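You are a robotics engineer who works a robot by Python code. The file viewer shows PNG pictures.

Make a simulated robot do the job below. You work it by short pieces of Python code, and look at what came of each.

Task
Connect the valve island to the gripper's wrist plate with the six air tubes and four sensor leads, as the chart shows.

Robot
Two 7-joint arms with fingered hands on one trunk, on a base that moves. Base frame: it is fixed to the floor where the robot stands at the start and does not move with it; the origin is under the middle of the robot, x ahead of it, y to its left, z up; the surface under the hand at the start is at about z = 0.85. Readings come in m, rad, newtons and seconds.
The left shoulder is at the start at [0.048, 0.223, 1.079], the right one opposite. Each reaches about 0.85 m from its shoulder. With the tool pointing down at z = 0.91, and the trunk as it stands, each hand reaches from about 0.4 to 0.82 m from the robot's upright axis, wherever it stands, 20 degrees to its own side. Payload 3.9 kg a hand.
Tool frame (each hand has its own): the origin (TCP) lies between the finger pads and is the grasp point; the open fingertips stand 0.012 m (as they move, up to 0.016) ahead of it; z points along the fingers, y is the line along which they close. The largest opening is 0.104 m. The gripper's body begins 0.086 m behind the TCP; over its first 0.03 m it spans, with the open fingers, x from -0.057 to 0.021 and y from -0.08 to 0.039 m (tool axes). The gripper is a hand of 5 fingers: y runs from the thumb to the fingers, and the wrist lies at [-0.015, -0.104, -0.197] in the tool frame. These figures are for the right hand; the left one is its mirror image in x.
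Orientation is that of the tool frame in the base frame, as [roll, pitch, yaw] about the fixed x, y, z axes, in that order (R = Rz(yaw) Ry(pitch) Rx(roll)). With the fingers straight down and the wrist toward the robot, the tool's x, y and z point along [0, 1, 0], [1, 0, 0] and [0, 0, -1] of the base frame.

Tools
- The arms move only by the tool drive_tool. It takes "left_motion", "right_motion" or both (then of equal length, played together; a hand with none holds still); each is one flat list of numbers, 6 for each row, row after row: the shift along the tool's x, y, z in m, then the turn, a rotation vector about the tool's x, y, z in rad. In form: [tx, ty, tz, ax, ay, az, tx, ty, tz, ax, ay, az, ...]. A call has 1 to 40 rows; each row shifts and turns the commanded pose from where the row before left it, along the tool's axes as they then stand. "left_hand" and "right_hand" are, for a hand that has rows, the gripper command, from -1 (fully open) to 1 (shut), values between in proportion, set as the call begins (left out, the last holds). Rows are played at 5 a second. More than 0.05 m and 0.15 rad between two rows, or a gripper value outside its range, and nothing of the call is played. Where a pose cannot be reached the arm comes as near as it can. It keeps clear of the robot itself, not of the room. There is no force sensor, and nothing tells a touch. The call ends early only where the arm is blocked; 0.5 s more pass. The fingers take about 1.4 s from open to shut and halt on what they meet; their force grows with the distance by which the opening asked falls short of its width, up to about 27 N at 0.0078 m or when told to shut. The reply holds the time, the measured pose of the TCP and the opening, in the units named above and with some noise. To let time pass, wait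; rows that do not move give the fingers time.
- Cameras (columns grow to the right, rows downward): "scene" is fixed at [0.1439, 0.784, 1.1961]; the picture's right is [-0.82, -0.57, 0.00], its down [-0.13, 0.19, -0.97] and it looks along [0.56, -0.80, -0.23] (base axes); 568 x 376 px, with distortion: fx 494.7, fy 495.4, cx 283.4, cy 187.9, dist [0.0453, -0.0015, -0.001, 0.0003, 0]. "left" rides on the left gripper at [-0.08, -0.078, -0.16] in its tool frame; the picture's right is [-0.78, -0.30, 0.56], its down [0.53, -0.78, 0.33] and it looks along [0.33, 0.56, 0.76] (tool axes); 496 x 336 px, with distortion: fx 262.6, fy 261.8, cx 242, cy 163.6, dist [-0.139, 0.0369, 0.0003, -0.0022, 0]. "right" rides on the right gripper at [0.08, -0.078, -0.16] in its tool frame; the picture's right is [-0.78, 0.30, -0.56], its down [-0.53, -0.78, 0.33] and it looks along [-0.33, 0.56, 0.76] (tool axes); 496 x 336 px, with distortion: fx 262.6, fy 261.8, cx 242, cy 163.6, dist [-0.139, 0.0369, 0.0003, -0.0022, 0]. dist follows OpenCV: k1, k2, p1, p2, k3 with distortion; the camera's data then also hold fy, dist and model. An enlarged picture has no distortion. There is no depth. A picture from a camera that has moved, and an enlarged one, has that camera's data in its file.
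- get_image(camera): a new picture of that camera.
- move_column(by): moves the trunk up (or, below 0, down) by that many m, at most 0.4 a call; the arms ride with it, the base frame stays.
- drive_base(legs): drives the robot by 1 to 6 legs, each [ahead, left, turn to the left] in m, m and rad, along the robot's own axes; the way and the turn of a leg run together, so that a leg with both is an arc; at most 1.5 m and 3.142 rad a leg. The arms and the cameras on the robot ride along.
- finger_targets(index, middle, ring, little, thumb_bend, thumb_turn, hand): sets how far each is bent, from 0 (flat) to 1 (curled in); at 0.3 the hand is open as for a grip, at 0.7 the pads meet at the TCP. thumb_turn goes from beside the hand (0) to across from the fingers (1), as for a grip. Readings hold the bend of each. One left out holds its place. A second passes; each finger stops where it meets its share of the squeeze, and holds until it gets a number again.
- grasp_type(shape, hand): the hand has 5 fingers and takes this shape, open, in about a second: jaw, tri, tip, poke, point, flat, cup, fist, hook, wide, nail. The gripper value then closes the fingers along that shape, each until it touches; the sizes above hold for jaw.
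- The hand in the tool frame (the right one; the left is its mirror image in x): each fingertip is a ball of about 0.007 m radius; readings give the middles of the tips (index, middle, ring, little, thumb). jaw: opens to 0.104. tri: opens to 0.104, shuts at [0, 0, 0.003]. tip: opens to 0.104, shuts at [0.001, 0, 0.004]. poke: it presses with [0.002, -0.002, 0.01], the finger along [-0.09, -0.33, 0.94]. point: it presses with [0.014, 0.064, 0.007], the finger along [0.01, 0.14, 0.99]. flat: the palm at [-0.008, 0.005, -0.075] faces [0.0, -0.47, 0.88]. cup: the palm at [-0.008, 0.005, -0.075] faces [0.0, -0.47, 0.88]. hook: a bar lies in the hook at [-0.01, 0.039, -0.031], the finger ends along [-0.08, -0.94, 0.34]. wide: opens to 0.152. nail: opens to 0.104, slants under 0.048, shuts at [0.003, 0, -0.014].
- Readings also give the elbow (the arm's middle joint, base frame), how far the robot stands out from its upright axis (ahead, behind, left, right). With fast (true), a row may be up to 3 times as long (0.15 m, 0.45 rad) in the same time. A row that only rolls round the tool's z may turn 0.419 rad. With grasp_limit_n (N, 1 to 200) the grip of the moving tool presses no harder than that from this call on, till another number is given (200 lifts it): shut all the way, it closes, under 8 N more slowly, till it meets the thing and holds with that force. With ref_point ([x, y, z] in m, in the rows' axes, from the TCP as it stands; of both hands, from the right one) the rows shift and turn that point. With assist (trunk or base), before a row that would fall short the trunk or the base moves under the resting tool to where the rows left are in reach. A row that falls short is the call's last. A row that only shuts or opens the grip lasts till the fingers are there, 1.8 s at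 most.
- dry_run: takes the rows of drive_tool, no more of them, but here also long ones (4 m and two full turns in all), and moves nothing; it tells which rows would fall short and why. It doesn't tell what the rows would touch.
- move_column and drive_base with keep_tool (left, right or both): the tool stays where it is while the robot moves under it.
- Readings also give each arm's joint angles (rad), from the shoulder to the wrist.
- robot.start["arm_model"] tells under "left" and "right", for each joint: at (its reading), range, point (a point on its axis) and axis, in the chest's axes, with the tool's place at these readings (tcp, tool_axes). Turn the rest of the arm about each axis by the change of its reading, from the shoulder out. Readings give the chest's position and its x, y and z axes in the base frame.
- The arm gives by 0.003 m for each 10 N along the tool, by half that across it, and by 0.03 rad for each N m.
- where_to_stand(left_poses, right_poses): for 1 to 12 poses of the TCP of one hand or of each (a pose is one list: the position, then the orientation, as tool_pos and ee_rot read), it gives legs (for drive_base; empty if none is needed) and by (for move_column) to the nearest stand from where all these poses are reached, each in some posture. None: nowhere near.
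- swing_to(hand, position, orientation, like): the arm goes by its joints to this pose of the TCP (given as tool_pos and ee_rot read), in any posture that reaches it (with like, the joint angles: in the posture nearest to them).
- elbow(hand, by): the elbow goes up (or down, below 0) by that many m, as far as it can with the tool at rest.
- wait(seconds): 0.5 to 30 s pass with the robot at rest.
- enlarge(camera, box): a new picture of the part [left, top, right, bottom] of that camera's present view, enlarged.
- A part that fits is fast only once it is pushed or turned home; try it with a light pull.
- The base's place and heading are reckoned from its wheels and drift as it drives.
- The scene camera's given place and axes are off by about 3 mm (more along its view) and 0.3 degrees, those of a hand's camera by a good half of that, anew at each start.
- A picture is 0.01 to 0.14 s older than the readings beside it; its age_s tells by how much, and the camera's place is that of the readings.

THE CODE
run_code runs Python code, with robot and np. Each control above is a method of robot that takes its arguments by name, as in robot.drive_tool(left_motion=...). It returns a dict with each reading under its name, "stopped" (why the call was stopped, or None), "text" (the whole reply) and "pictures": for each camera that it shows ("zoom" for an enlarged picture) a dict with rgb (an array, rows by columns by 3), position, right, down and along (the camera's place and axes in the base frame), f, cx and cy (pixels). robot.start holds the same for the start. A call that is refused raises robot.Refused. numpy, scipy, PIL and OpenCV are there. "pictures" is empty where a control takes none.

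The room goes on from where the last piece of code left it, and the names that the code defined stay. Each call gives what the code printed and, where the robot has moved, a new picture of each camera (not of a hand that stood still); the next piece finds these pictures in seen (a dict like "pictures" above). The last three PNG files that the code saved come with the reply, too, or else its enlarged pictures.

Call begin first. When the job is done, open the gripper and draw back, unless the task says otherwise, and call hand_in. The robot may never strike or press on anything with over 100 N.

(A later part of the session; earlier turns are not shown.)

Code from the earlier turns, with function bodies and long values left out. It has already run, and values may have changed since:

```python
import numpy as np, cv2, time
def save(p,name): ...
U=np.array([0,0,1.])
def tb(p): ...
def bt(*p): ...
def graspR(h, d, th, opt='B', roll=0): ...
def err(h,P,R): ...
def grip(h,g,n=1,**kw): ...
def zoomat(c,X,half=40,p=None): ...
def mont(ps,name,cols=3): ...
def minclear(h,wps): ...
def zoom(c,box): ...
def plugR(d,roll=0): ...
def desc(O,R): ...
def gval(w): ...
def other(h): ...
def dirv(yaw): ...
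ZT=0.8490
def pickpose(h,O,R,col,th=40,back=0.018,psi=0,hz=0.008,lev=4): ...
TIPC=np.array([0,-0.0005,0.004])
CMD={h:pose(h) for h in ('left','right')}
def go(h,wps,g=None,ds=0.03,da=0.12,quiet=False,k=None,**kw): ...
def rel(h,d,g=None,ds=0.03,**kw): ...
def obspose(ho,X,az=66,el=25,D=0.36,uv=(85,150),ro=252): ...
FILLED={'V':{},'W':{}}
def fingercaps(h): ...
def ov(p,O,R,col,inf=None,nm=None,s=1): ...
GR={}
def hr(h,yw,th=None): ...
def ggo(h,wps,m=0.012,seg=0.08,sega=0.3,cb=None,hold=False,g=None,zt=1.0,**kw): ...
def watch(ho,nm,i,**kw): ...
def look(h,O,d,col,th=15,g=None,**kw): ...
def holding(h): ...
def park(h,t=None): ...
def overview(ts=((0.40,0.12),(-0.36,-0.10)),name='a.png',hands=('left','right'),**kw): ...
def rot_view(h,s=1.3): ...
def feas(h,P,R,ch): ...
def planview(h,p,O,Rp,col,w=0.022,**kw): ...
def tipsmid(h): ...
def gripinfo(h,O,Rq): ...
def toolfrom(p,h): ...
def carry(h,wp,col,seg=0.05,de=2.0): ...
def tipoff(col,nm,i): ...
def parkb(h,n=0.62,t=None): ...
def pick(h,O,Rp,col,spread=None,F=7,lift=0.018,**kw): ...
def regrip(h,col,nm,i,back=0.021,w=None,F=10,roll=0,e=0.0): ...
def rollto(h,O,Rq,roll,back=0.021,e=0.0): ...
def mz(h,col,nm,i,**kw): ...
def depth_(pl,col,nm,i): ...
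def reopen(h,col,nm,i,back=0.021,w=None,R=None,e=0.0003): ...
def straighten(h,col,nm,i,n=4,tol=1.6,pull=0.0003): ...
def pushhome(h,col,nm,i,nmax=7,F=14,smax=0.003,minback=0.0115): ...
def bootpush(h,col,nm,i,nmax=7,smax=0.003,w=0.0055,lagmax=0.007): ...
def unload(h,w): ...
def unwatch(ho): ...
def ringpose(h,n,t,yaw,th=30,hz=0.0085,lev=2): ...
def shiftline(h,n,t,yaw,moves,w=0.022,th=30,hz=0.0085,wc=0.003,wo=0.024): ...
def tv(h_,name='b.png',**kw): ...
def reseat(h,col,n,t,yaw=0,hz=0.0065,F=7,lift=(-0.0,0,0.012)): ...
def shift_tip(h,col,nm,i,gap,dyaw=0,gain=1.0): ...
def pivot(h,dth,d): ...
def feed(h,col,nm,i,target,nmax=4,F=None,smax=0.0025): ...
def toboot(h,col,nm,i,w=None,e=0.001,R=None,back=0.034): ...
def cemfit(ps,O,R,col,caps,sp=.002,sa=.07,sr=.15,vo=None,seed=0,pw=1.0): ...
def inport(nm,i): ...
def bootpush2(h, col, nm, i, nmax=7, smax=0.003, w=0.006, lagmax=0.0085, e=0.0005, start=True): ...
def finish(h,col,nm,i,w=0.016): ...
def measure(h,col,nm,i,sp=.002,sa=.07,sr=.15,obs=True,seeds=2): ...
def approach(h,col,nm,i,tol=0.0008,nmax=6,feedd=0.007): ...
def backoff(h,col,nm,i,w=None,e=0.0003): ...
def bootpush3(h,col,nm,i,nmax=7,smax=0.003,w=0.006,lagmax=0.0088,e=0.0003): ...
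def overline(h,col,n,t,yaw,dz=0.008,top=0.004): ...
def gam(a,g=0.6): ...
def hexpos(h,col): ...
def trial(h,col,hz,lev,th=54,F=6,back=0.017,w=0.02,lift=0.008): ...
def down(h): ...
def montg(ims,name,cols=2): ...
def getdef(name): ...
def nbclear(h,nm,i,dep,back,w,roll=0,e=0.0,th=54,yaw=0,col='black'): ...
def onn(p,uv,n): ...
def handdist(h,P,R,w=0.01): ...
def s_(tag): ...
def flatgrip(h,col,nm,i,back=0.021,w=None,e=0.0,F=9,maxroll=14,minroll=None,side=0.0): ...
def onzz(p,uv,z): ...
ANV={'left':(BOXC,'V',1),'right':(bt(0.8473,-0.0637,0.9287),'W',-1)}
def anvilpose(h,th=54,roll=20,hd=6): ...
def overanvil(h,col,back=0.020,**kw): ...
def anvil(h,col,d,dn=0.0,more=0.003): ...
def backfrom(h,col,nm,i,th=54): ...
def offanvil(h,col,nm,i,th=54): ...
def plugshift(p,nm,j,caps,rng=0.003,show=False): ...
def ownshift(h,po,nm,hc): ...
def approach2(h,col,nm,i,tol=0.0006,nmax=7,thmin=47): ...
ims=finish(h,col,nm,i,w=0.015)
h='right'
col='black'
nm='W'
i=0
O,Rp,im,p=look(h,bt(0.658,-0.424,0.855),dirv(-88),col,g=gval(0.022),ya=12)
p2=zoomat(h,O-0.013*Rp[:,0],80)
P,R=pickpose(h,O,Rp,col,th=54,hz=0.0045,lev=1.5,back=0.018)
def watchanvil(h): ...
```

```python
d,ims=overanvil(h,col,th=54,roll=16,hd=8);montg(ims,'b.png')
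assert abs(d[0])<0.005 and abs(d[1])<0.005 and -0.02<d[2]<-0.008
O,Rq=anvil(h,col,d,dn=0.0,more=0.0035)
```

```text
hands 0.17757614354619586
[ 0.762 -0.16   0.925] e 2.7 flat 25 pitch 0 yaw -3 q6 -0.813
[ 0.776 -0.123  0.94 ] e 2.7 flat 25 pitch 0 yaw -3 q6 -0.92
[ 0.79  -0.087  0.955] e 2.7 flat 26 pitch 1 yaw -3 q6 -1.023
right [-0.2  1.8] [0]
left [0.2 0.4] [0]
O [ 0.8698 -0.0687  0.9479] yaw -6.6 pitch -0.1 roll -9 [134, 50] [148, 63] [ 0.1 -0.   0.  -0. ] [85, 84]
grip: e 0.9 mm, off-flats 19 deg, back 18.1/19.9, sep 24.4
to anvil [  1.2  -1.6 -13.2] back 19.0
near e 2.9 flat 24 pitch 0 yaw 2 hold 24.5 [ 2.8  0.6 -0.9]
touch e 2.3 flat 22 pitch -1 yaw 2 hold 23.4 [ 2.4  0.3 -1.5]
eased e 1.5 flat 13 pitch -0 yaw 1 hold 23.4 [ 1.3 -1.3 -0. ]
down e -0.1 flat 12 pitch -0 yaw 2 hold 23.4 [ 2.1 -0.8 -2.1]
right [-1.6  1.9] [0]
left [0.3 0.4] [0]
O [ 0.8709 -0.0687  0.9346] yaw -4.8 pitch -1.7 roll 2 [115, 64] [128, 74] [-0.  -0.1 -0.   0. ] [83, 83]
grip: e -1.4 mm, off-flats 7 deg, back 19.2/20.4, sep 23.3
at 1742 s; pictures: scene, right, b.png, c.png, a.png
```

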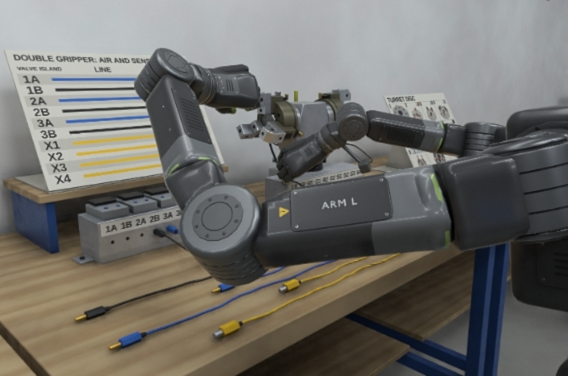

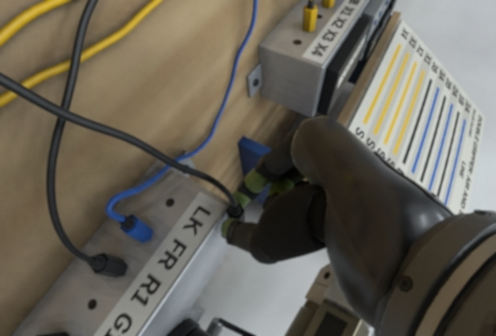

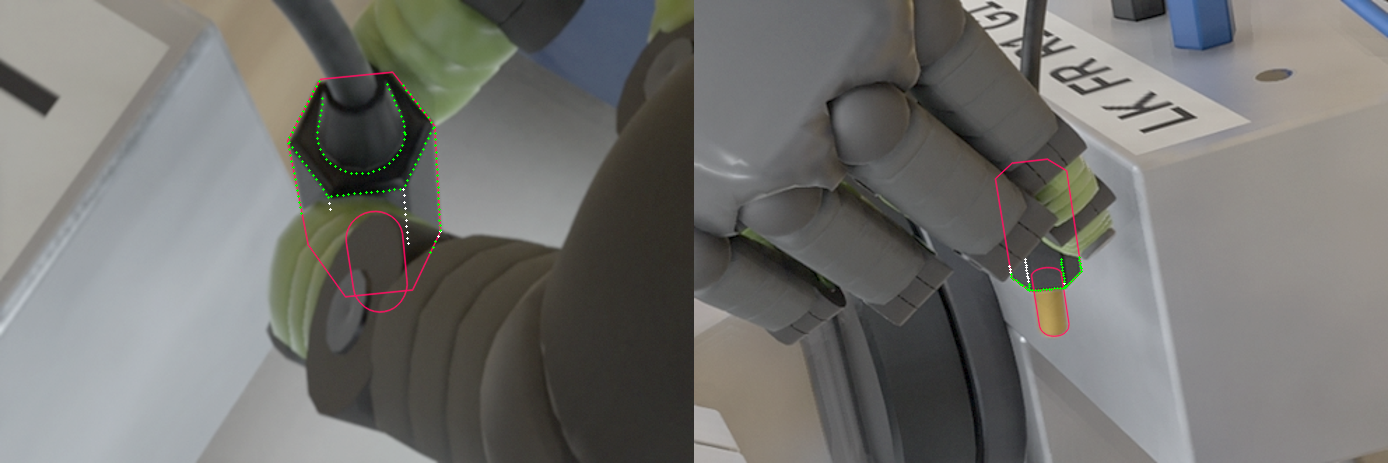

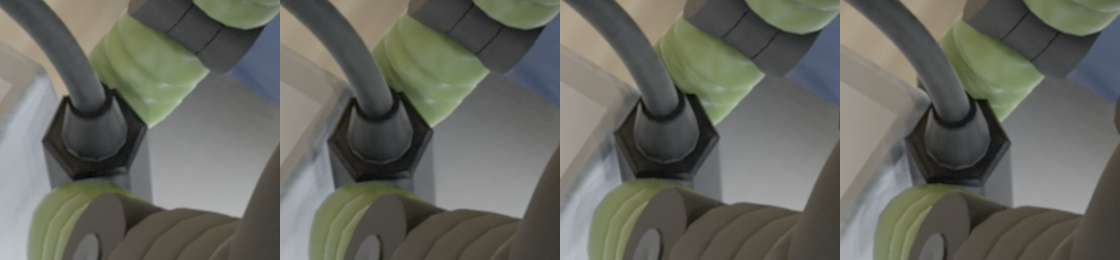

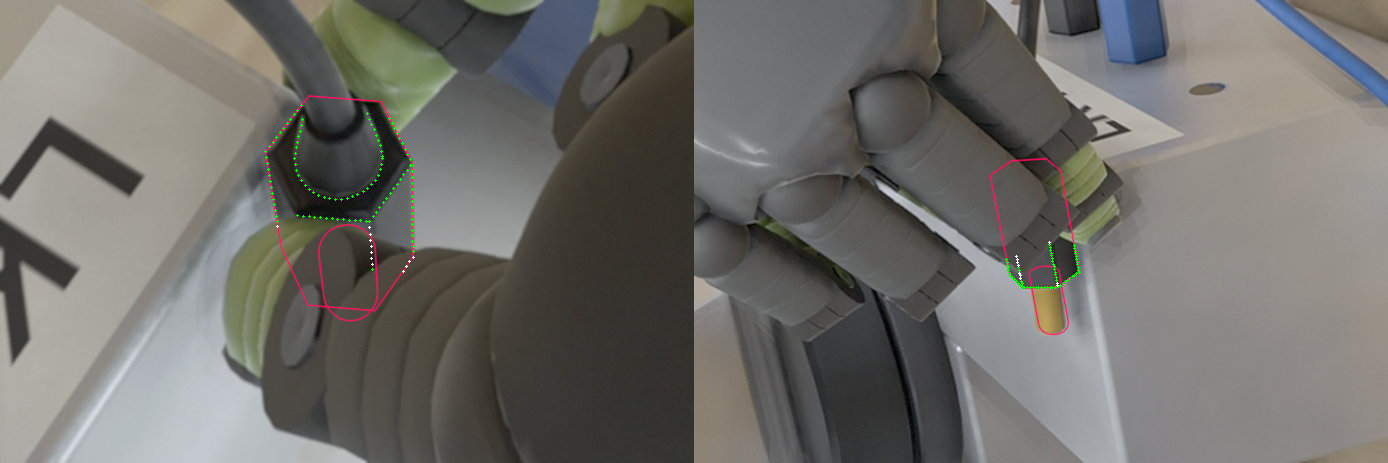

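```python
offanvil(h,col,nm,i,54)
watch('left',nm,i)
go(h,[(bt(0.785,-0.0875,0.890),hr(h,0,54))],ds=0.008,da=0.05,k=0,quiet=True)
O,Rq,ims=measure(h,col,nm,i,sp=.003,sa=.1,sr=.3);gripinfo(h,O,Rq);montg(ims,'b.png')
ims=approach2(h,col,nm,i);print((err(h,*CMD[h])[0]*1000).round(1));montg(ims,'a.png')
```

```text
up [ 1.   7.  -0.2  1.7] 0.022708808863522546
[ 0.785 -0.088  0.953] e 0.1 flat 5 pitch 2 yaw 2 q6 -0.902
[ 0.768 -0.088  0.925] e 0.7 flat 6 pitch -0 yaw 0 q6 -0.66
[ 0.768 -0.088  0.892] e 0.4 flat 7 pitch 1 yaw 0 q6 -0.604
own holes [0.2 2.5][1] [0.2 3.2][2] | obs holes [-0.4 -0.1] [0, 3, 5]
O [ 0.8079 -0.0853  0.8881] yaw -1.0 pitch 1.3 roll 26 tip-hole mm [-23.8   1.9   1.7] good [108, 145] [116, 146] [-0.  -0.1  0.   0. ] score [119, 119] spread 0.0
tips in plug [-19.3   7.5   0.5] [-19.5 -14.7   1.6] w 0.0057
grip: e 0.2 mm, off-flats 2 deg, back 19.7/19.8, sep 22.1
yaw -1.0 pitch 1.3 roll 26 tip-hole mm [-23.8   1.9   1.7] good [108, 146] [116, 146] [ 0. -0.  0.  0.] score [120] | [-19.2   7.5   0.6] [-19.5 -14.7   1.6] w 0.0057 
yaw -3.6 pitch 0.1 roll 28 tip-hole mm [-4.5 -1.1 -0.5] good [97, 137] [118, 140] [-0.1 -0.1 -0.1  0.1] score [106] | [-18.1   7.    1.2] [-18.3 -15.4   1.6] w 0.0026 
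yaw 1.4 pitch 0.2 roll 29 tip-hole mm [-1.4  0.1  0.7] good [103, 138] [115, 140] [-0.1 -0.1 -0.2  0.2] score [101] | [-19.    7.   -0.1] [-19.8 -15.4   0.4] w 0.0026 
yaw 0.7 pitch 1.1 roll 27 tip-hole mm [-1.5 -0.1  0.1] good [102, 145] [117, 146] [-0. -0.  0.  0.] score [121] | [-19.9   8.3   1.5] [-20.  -14.1   2.6] w 0.0017 
yaw 0.8 pitch 1.0 roll 27 tip-hole mm [ 1.4 -0.3  0.2] good [105, 127] [122, 127] [ 0.  -0.   0.   0.7] score [111] | [-19.4   7.6   0.1] [-19.6 -14.7   1.3] w 0.0017 own holes [-0.4  2.9][1] [-0.2  2.7][2] | obs: no holes
yaw 0.7 pitch 0.6 roll 27 tip-hole mm [ 2.9 -0.3  0.3] good [106, 116] [117, 116] [-0.  -0.   0.1  0.6] score [105] | [-19.1   7.7   0.8] [-19.2 -14.7   1.9] w 0.0017 own holes [0.2 3. ][1] [0.5 2.9][2] | obs: no holes
IN
[-0.  -0.6 -1.8]
at 1759 s; pictures: scene, right, left, c.png, b.png, a.png
```

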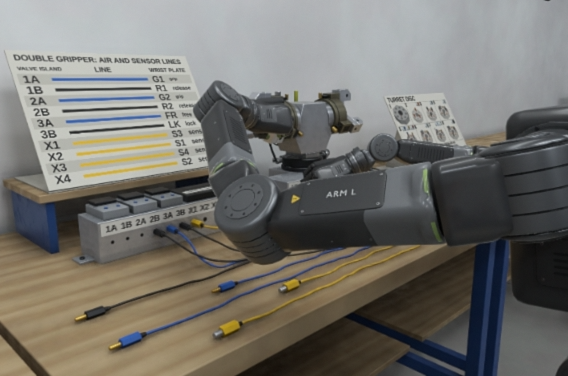

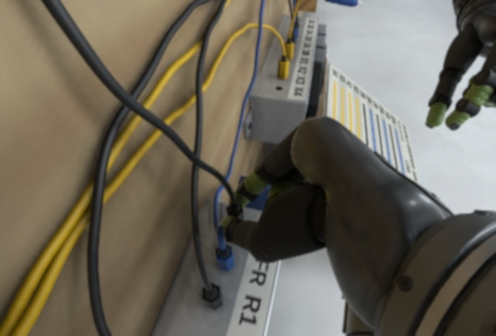

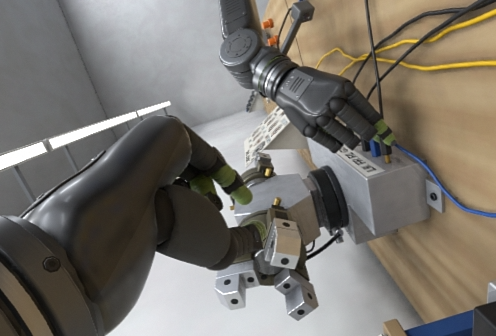

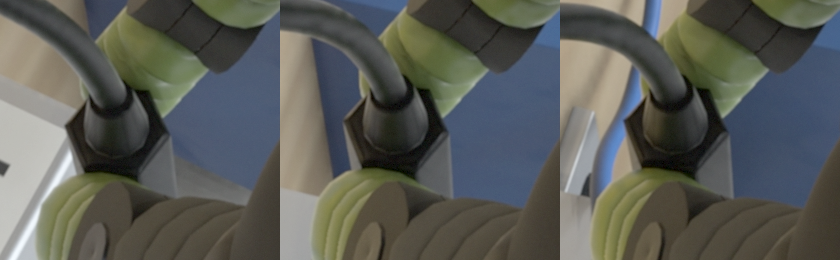

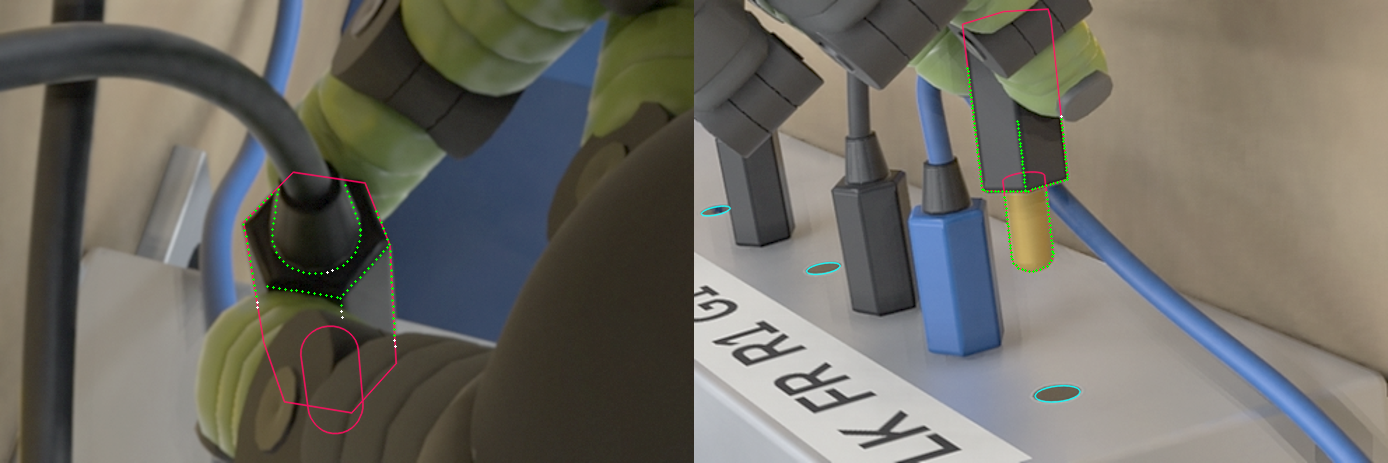

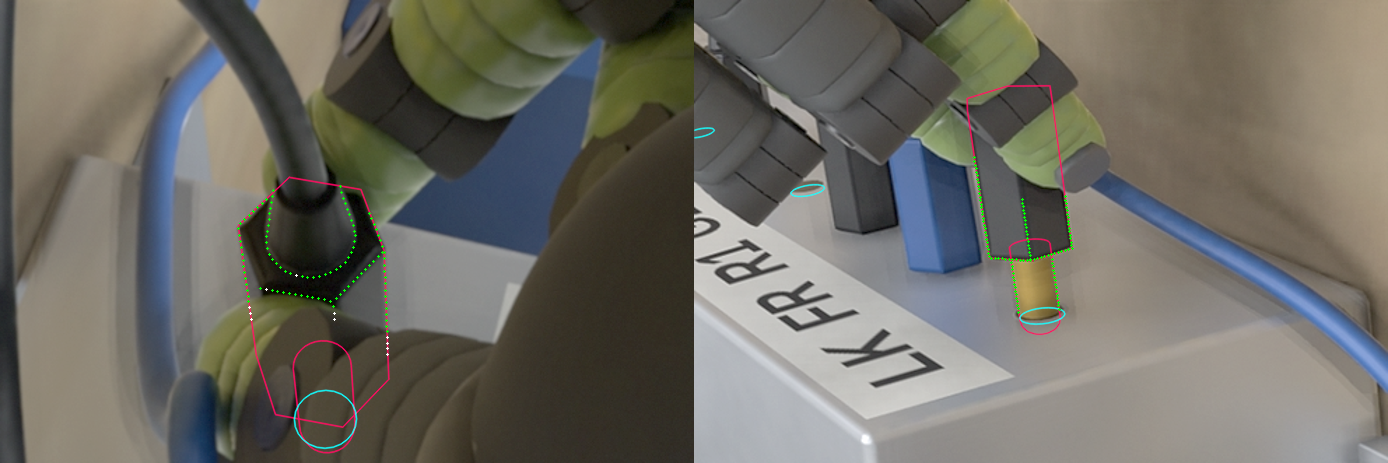

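```python
ms=getdef('measure')
ms=ms.replace("        if h2 is None: h2=holeshift(zoomat(other(h),X,84),nm,hc)\n","        if h2 is None: h2=holeshift(zoomat(other(h),X,84),nm,hc)\n        if h2 is None:\n            cs2=[(plugshift(p2,nm,j,hc),j) for j in FILLED[nm] if abs(j-i)<=2];cs2=[(c_[0],j) for c_,j in cs2 if c_]\n            if cs2: h2=(np.mean([c_ for c_,j in cs2],0),[j for c_,j in cs2])\n")
exec(ms)
inport(nm,i);O,Rq,ims=measure(h,col,nm,i,sp=.0015,sa=.04,sr=.1,seeds=1)
ims=feed(h,col,nm,i,0.0102,nmax=4,F=9);print((err(h,*CMD[h])[0]*1000).round(1));montg(ims,'a.png')
```

```text
own holes [0.2 3. ][1] [0.5 2.9][2] | obs holes [-0.9 -0.6] [1]
O [ 0.8357 -0.0875  0.8866] yaw 0.3 pitch 0.5 roll 27 tip-hole mm [4.1 0.  0. ] good [103, 116] [115, 118] [-0.  -0.1  0.3  0.1] score [103] spread 0.0
tips in plug [-20.3   7.2   1. ] [-20.3 -15.1   2.2] w 0.0017
yaw 1.1 pitch 1.2 roll 27 tip-hole mm [5.2 0.1 0.1] good [96, 115] [108, 121] [-0.1 -0.1  0.2  0. ] score [98] | [-20.5   7.4   1.4] [-19.1 -13.8   2.4] w 0.0 
>> depth 5.2 lag 2.3 hold 21.3 e 1.5 back 20.6
yaw 0.4 pitch 1.6 roll 28 tip-hole mm [7.5 0.  0.1] good [99, 111] [106, 116] [-0.1 -0.2 -0.4  0.1] score [96] | [-19.4   6.    0.5] [-18.5 -14.8   1. ] w 0.0 
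>> depth 7.5 lag 2.3 hold 20.8 e -0.4 back 20.9
yaw 0.5 pitch 1.0 roll 27 tip-hole mm [9.1 0.1 0.1] good [98, 98] [112, 101] [ 0.  -0.2  0.1  0.1] score [89] | [-19.7   6.1   0.8] [-18.9 -14.8   1.2] w 0.0 
>> depth 9.1 lag 1.9 hold 20.8 e 1.0 back 19.6
yaw 0.5 pitch 1.0 roll 28 tip-hole mm [10.4  0.1  0.1] good [99, 94] [113, 98] [ 0.1  0.1  0.2 -0.1] score [89] | [-19.4   8.2  -0.4] [-18.5 -12.6   0.1] w 0.0 
>> depth 10.4 lag 2.9 hold 20.8 e 0.6 back 19.4
[ 2.9 -0.5 -0.1]
at 1762 s; pictures: scene, right, a.png
```

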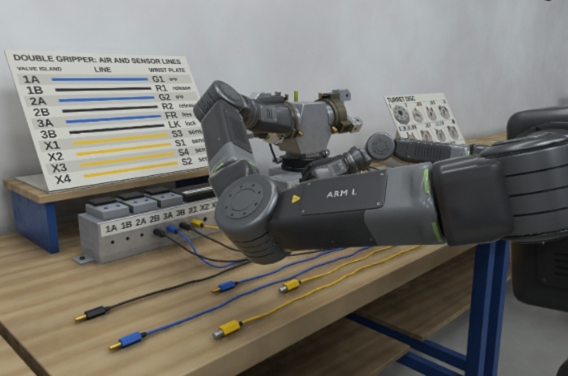

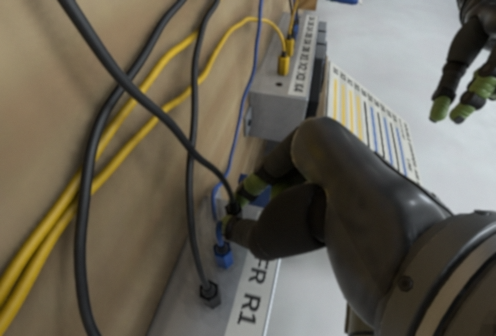

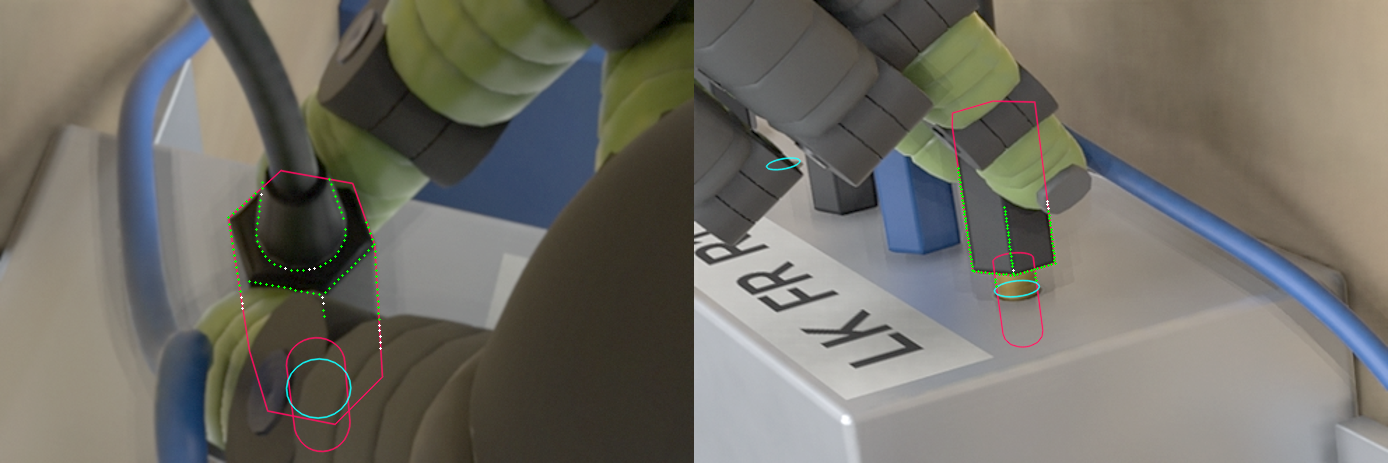

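```python
im2=pushhome(h,col,nm,i,F=16)
montg(im2,'a.png',2)
```

```text
right at [ 0.8195 -0.0899  0.8907] err mm [ 6.3 -1.3  0. ] deg [-0.2 -0.2 -0.3] w 0.0
yaw -0.4 pitch 0.1 roll 29 tip-hole mm [10.8 -0.1  0. ] good [100, 91] [109, 100] [ 0.2 -0.2 -0.2  0.1] score [86] | [-19.6   6.3   1.1] [-19.6 -15.1   0.5] w 0.0 
>> remaining 4.9 lag 6.3 hold 21.4 e -0.1 back 20.6
right at [ 0.8247 -0.0898  0.8918] err mm [ 4.  -1.9 -1. ] deg [-0.2 -0.2 -0.4] w 0.0
yaw -0.5 pitch 0.6 roll -27 tip-hole mm [14.8 -0.1  0.1] good [98, 81] [107, 85] [ 0.1 -0.3 -0.6  0.1] score [78] | [-18.1   7.2   1.2] [-18.2 -13.4   1.7] w 0.0 
>> remaining 0.9 lag 4.0 hold 20.5 e 1.7 back 19.5
right at [ 0.8262 -0.0909  0.8909] err mm [ 4.6 -1.1  0.1] deg [-0.2 -0.2 -0.4] w 0.0
yaw -0.1 pitch 0.4 roll -27 tip-hole mm [15.9 -0.   0.1] good [95, 83] [109, 87] [ 0.2 -0.2 -0.8  0.2] score [77] | [-18.5   8.1   1.5] [-18.7 -12.4   2. ] w 0.0 
>> remaining -0.2 lag 4.6 hold 20.5 e 0.7 back 19.2
at 1764 s; pictures: scene, right, a.png
```

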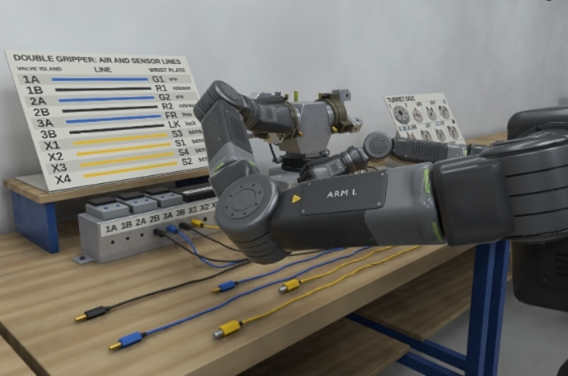

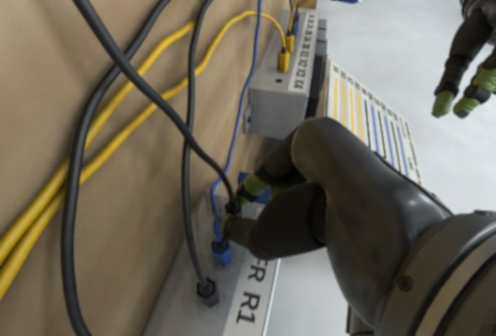

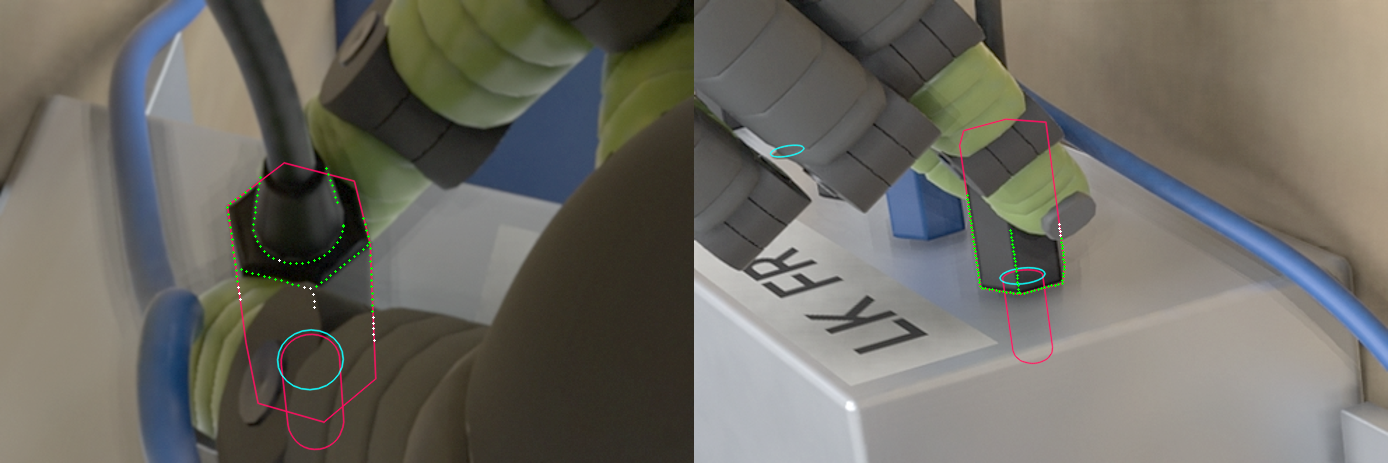

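```python
rel(h,(0.001,0,0),ds=0.002,k=0,quiet=True)
ims=finish(h,col,nm,i,w=0.015)
montg(ims,'a.png',2);print(FILLED)
unwatch('left');park('right');ps=overview(name='b.png')
```

```text
right at [ 0.8264 -0.0908  0.8911] err mm [ 5.3 -1.2 -0.1] deg [-0.2 -0.3 -0.4] w 0.0
right None
left (array([-1.4,  0.3]), [3])
W 0 O [ 0.8479 -0.0889  0.8867] yaw 0.1 pitch 0.3 roll 30 front-face mm [ 0.6 -1.4 -0.1] [190, 183] [228, 233] [-0.2  0.3  0.  -0. ]
{'V': {6: 'yellow', 4: 'blue', 8: 'yellow', 3: 'black', 5: 'black'}, 'W': {1: 'blue', 9: 'yellow', 8: 'yellow', 4: 'black', 2: 'black', 0: 'black'}}
at 1795 s; pictures: scene, right, left, a.png, b.png
```

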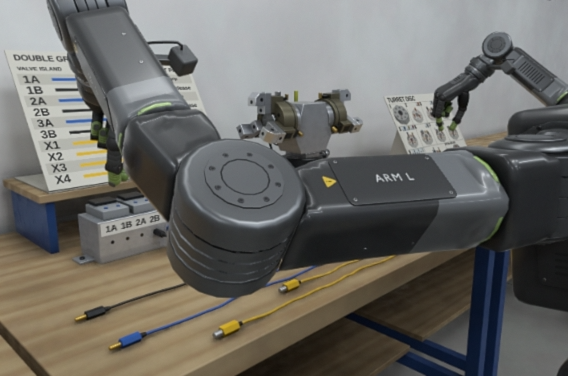

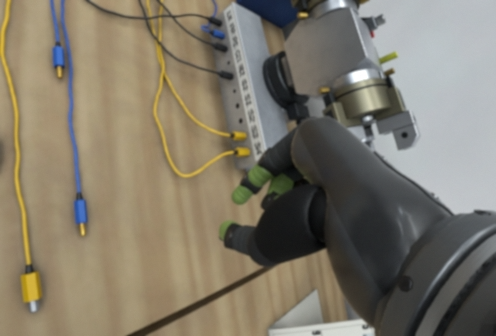

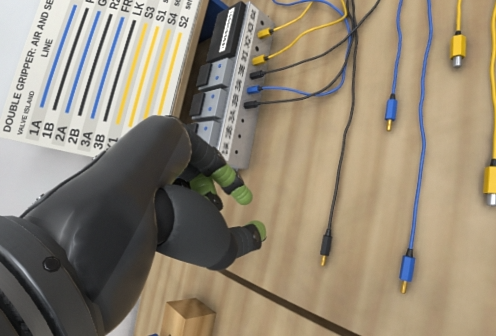

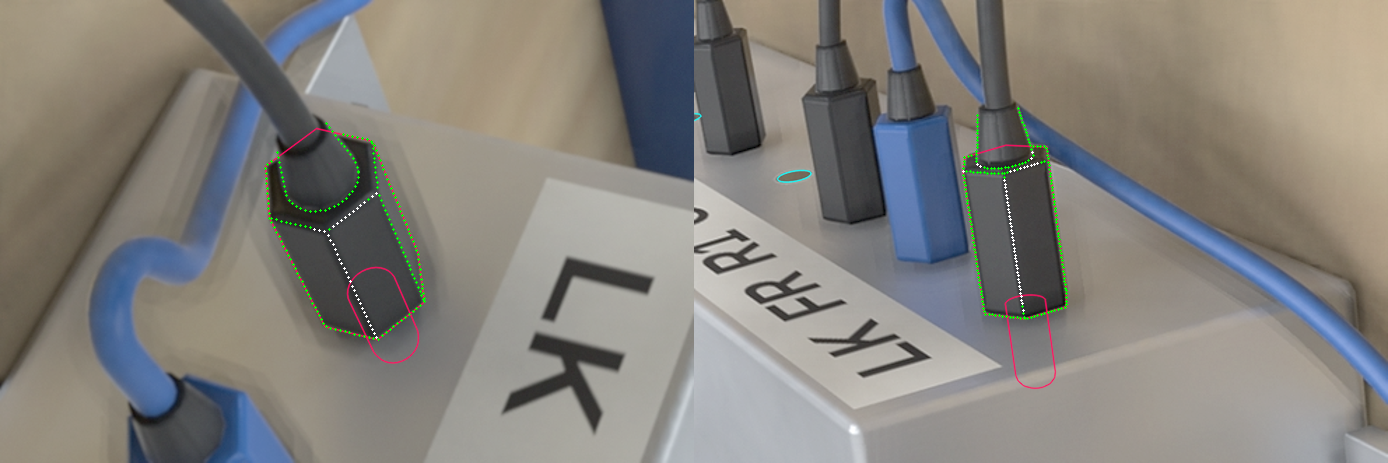

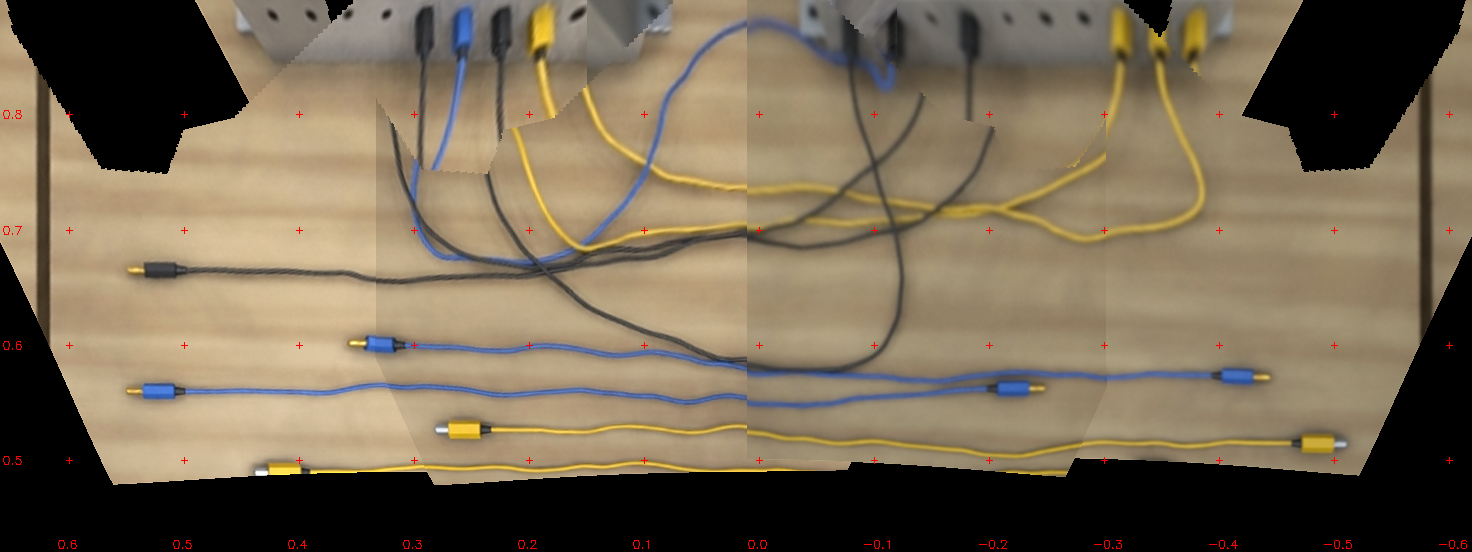

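```python
h='left';col='black';nm='V';i=1
park('right')
OA,RA,imA,p=look(h,bt(0.560,0.536,0.855),dirv(90),'blue',g=gval(0.022),ya=12)
O,Rp,im,p=look(h,bt(0.665,0.534,0.855),dirv(90),col,g=gval(0.022),ya=12)
mont([imA,im],'b.png')
R=graspR(h,RA[:,0],54,roll=16);P=OA-RA[:,0]*0.013+U*0.012-R@TIPC;print(feas(h,P,R,None),minclear(h,[(P,R)]))
s=pick(h,O,Rp,col,w=0.022,back=0.019,hz=0.0048,lev=1.5,th=54,lift=0.012,F=6)
```

```text
O [0.5578 0.5346 0.855 ] yaw 89.8 pitch 0.0 roll 0 [129] 127 0.03 moved 0.5
O [0.6636 0.5332 0.855 ] yaw 90.0 pitch 0.0 roll 0 [128] 125 0.06 moved 0.2
(np.float64(0.39), -1.8, np.float64(-1.6)) [('table', (0.004, 0)), ('valve', (0.186, 2)), ('valve2', (0.189, 4))]
clear [('valve', (141.5, 3)), ('valve2', (147.7, 3))] cam [0.5866 0.3362 0.8833]
left at [0.6641 0.5104 0.8588] err mm [-0.   0.6 -2.6] deg [-0.3 -0.  -0.1] w 0.0192
[0.6815 0.5134 0.857 ] [0.6447 0.5139 0.8585] [1.258, 1.147, -1.318, 1.881, 0.246, -1.501, 0.497]
open: e 1.0 flat 27 pitch -0 yaw 1
closed: e 1.3 flat 27 pitch -0 yaw -0
hold 0.024
lifted: e 2.3 flat -26 pitch -0 yaw 1
at 1813 s; pictures: scene, right, left, b.png, a.png
```

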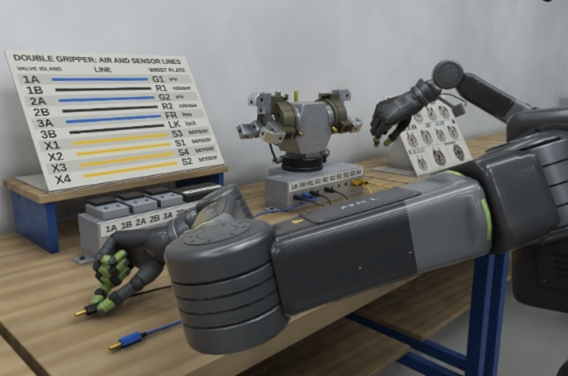

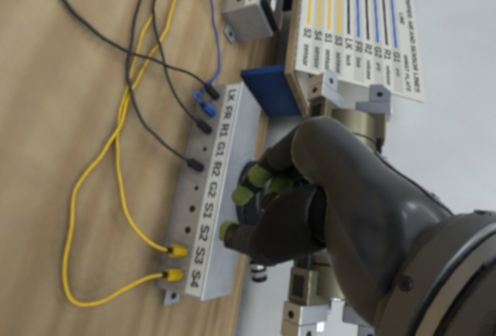

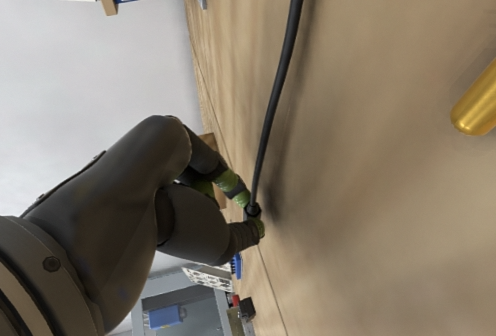

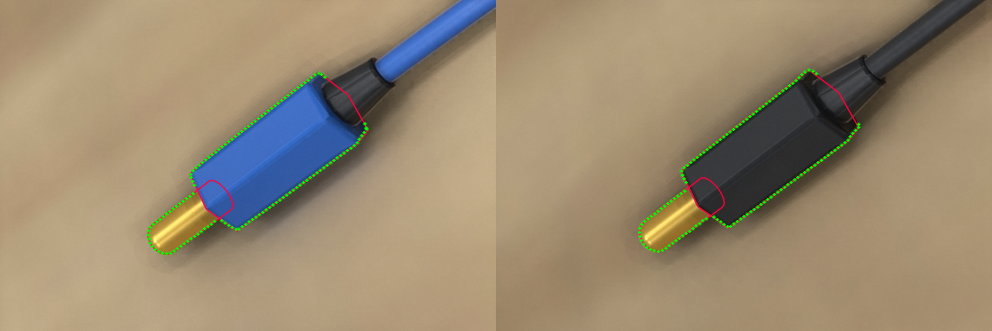

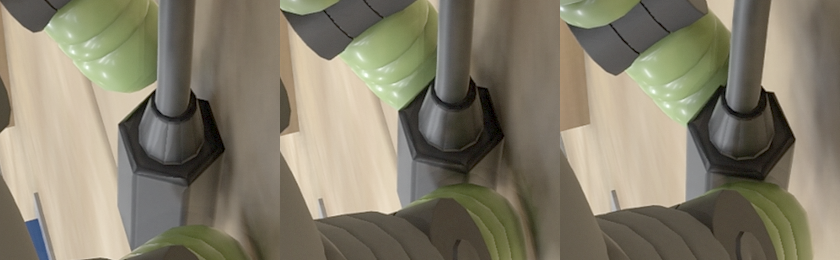

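```python
R=graspR(h,RA[:,0],54,roll=16);XA=OA-RA[:,0]*0.017;XA[2]=ZT+0.018;P=XA-R@TIPC
carry(h,[(CMD[h][0]+bt(-0.01,0,0.018),graspR(h,dirv(90),54,roll=10)),(P+U*0.016,R)],col,seg=0.05)
def twofit(h,col,OA,RA,colA):
    po=zoom(h,[200,172,300,240] if h=='left' else [184,172,284,240]);P_,R_=toolfrom(po,h);o,r=GR[h];caps=fingercaps(h)
    O,Rq,inf=cemfit([po],P_+R_@o,R_@r,col,caps,.0008,.03,.2,[.00002]);c2=caps+[(O,O-Rq[:,0]*0.026,0.0069),(O,O-Rq[:,0]*0.2,0.003)]
    O2,R2,inf2=cemfit([po],OA,RA,colA,c2,.0003,.01,.03,[.002])
    p2=inf2['ps'][0];sh=np.array(p2['position'])-np.array(po['position']);Oa=O2-sh
    b=(O-tipsmid(h))@Rq[:,0];X=O-Rq[:,0]*b;m=plugR(R2[:,0]).T@(X-Oa);print('held',desc(O,Rq),inf['good'],inf['n'],'| anvil',desc(Oa,R2),inf2['good'],inf2['n'],inf2['off'],'\npinch in anvil frame',(m*1000).round(1))
    return m,[ov(inf['ps'][0],O,Rq,col,inf['info'][0],None,1.4),ov(p2,O2,R2,colA,inf2['info'][0],None,1.4)]
m,ims=twofit(h,col,OA,RA,'blue');montg(ims,'a.png')
```

```text
[0.654 0.511 0.886] e 2.3 flat -27 pitch -0 yaw 0 q6 -1.602
[0.607 0.513 0.885] e 2.0 flat -29 pitch 1 yaw 1 q6 -1.667
[0.559 0.514 0.885] e 2.5 flat -28 pitch -1 yaw 0 q6 -1.705
held O [0.5563 0.534  0.8786] yaw 90.1 pitch -0.9 roll 15 [131] [138] | anvil O [0.5579 0.5347 0.855 ] yaw 89.4 pitch 0.2 roll -2 [185] [202] [ 1.2 -0.5] 
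pinch in anvil frame [-16.1   1.4  23.9]
at 1818 s; pictures: scene, left, c.png, a.png
```

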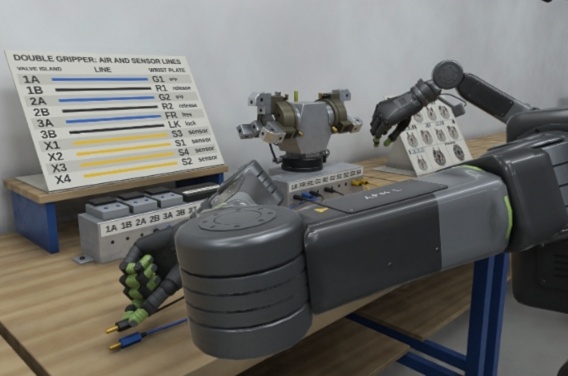

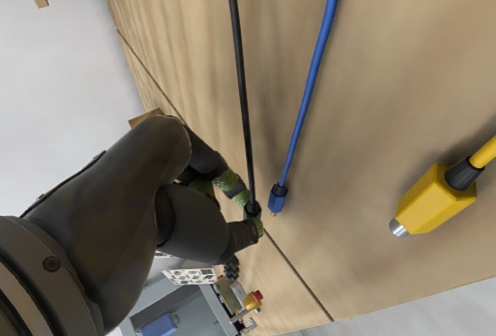

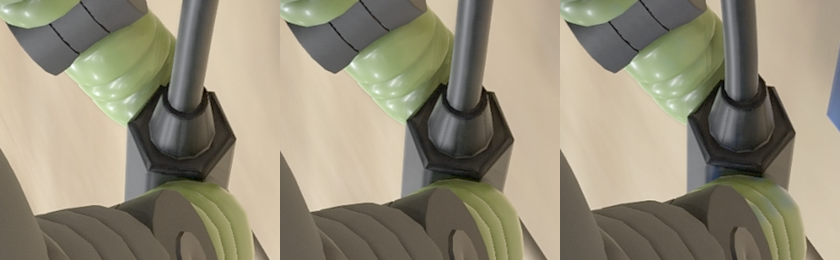

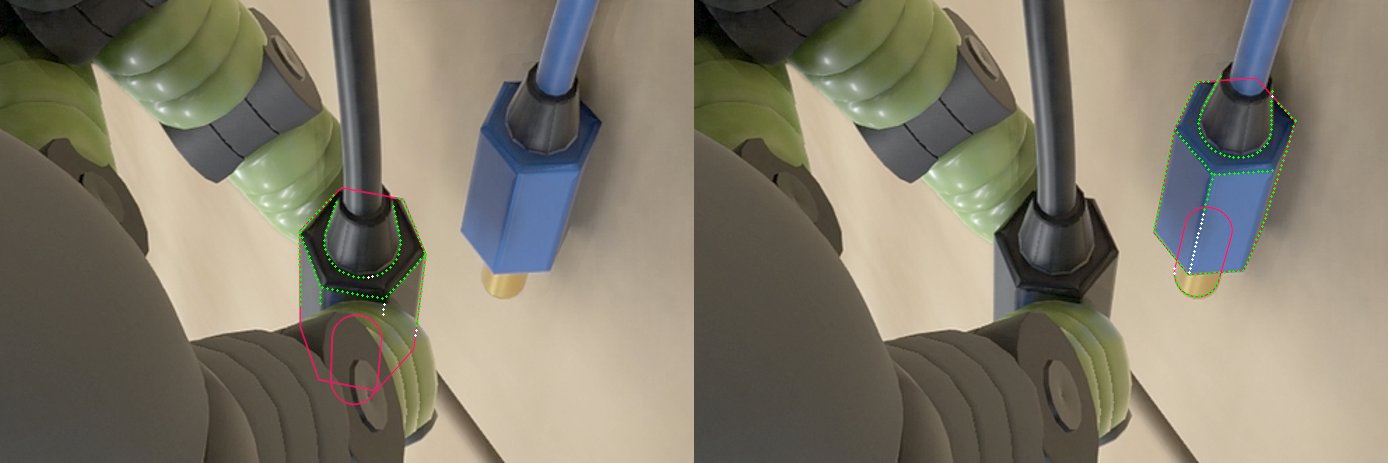

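```python
def anvil2(h,col,d,more=0.003):
    ims=[]
    def s_(tag):
        s=hexpos(h,col);ims.append(gam(zoom(h,[212,180,288,232] if h=='left' else [196,180,272,232])['rgb'],0.75));print(tag,'e %.1f flat %.0f pitch %.0f yaw %.0f'%s[:4],'hold %.1f'%(holding(h)*1000),(err(h,*CMD[h])[0]*1000).round(1));return s
    rel(h,(d[0],d[1],d[2]+0.004),ds=0.003,k=0,quiet=True);s_('near')
    rel(h,(0,0,-0.005),ds=0.002,k=0,quiet=True);s_('touch')
    grip(h,1,3,grasp_limit_n=2);s_('eased')
    rel(h,(0,0,-more),ds=0.0015,k=0,quiet=True);s=s_('down')
    mont(ims,'c.png',4);return s
anvil2(h,col,(0.0013,0,-0.0128))
```

```text
near e 2.5 flat -27 pitch -1 yaw 1 hold 22.7 [-1.   0.4 -0.2]
touch e 2.1 flat -26 pitch -1 yaw 0 hold 22.7 [ 0.1 -0.1 -1.7]
eased e 2.1 flat -14 pitch -1 yaw 0 hold 23.6 [ 0.1  0.  -1.3]
down e -0.5 flat -11 pitch -1 yaw 1 hold 22.8 [ 0.3  0.2 -0.9]
at 1822 s; pictures: scene, left, c.png
```

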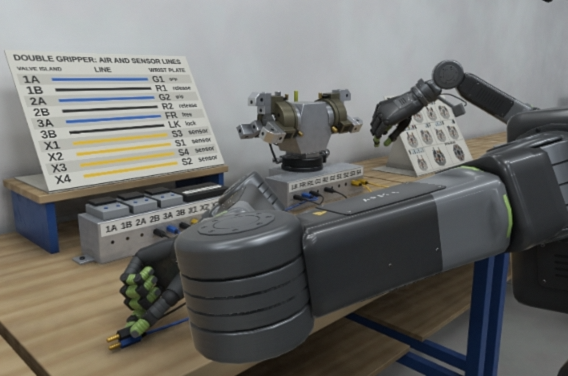

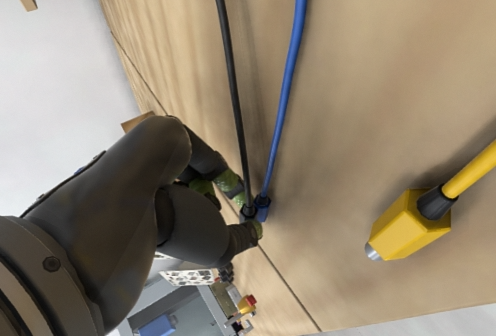

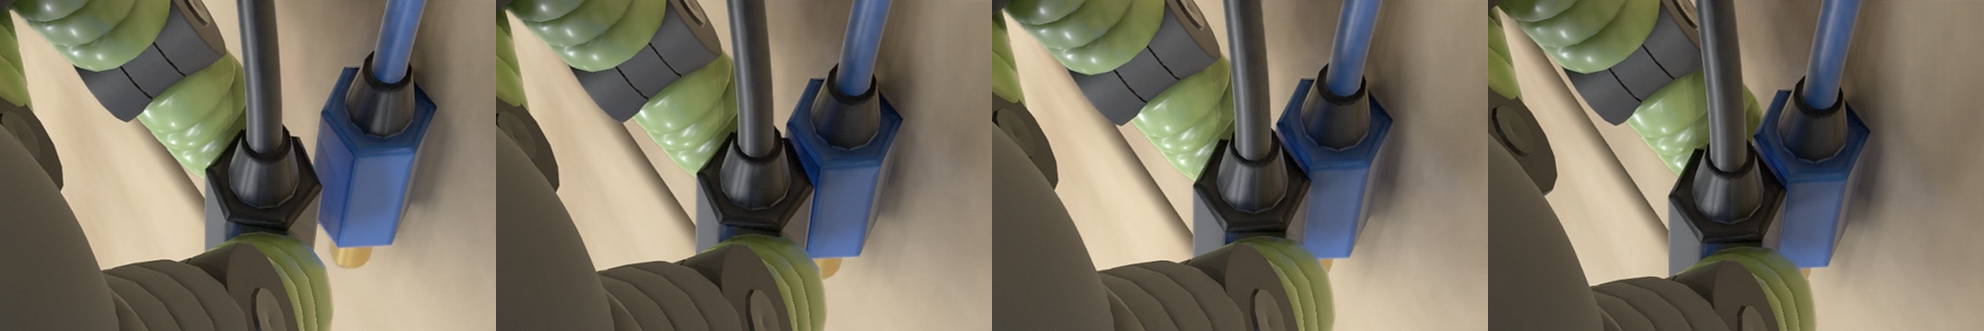

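```python
grip(h,1,3,grasp_limit_n=7);rel(h,(0,0,0.016),ds=0.004,k=0,quiet=True);print('up',np.round(hexpos(h,col)[:4],1),holding(h))
carry(h,[(bt(0.66,0.50,0.892),hr(h,80)),(bt(0.735,0.445,0.892),hr(h,45)),(bt(0.768,0.385,0.891),hr(h,8))],col,seg=0.05,de=2.5)
watch('right',nm,i)
go(h,[(bt(0.785,0.372,0.890),hr(h,0,54))],ds=0.008,da=0.05,k=0,quiet=True)
O,Rq,ims=measure(h,col,nm,i,sp=.003,sa=.1,sr=.3);gripinfo(h,O,Rq);montg(ims,'b.png')
```

```text
up [ 1.   0.1 -1.1 -2.9] 0.023479565583715552
[0.593 0.51  0.887] e -0.2 flat -6 pitch 2 yaw -5 q6 -1.593
[0.627 0.505 0.889] e -0.2 flat -5 pitch 3 yaw -6 q6 -1.484
[0.66  0.5   0.892] e -0.3 flat -5 pitch 4 yaw -8 q6 -1.368
[0.685 0.482 0.892] e -0.0 flat -4 pitch 4 yaw -9 q6 -1.159
[0.71  0.463 0.892] e 0.1 flat -2 pitch 3 yaw -9 q6 -0.92
[0.735 0.445 0.892] e -0.2 flat -3 pitch 4 yaw -9 q6 -0.757
[0.746 0.425 0.892] e -0.0 flat -4 pitch 4 yaw -8 q6 -0.555
[0.757 0.405 0.891] e -0.2 flat -6 pitch 4 yaw -8 q6 -0.464
[0.768 0.385 0.891] e -0.1 flat -6 pitch 3 yaw -7 q6 -0.599
own holes [-1.  -0.6][2] [-0.8 -1. ][0, 2] | obs holes [0.6 1. ] [0, 1]
O [0.8066 0.3752 0.8866] yaw 2.0 pitch 0.5 roll -26 tip-hole mm [-24.2   3.4   0. ] good [76, 142] [77, 143] [-0.1  0.  -0.1 -0.1] score [113, 112] spread 0.1
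tips in plug [-20.2 -12.1  -0.1] [-19.7  10.3   2.4] w 0.0049
grip: e 1.9 mm, off-flats 2 deg, back 18.8/18.4, sep 22.6
at 1846 s; pictures: scene, right, left, c.png, b.png
```

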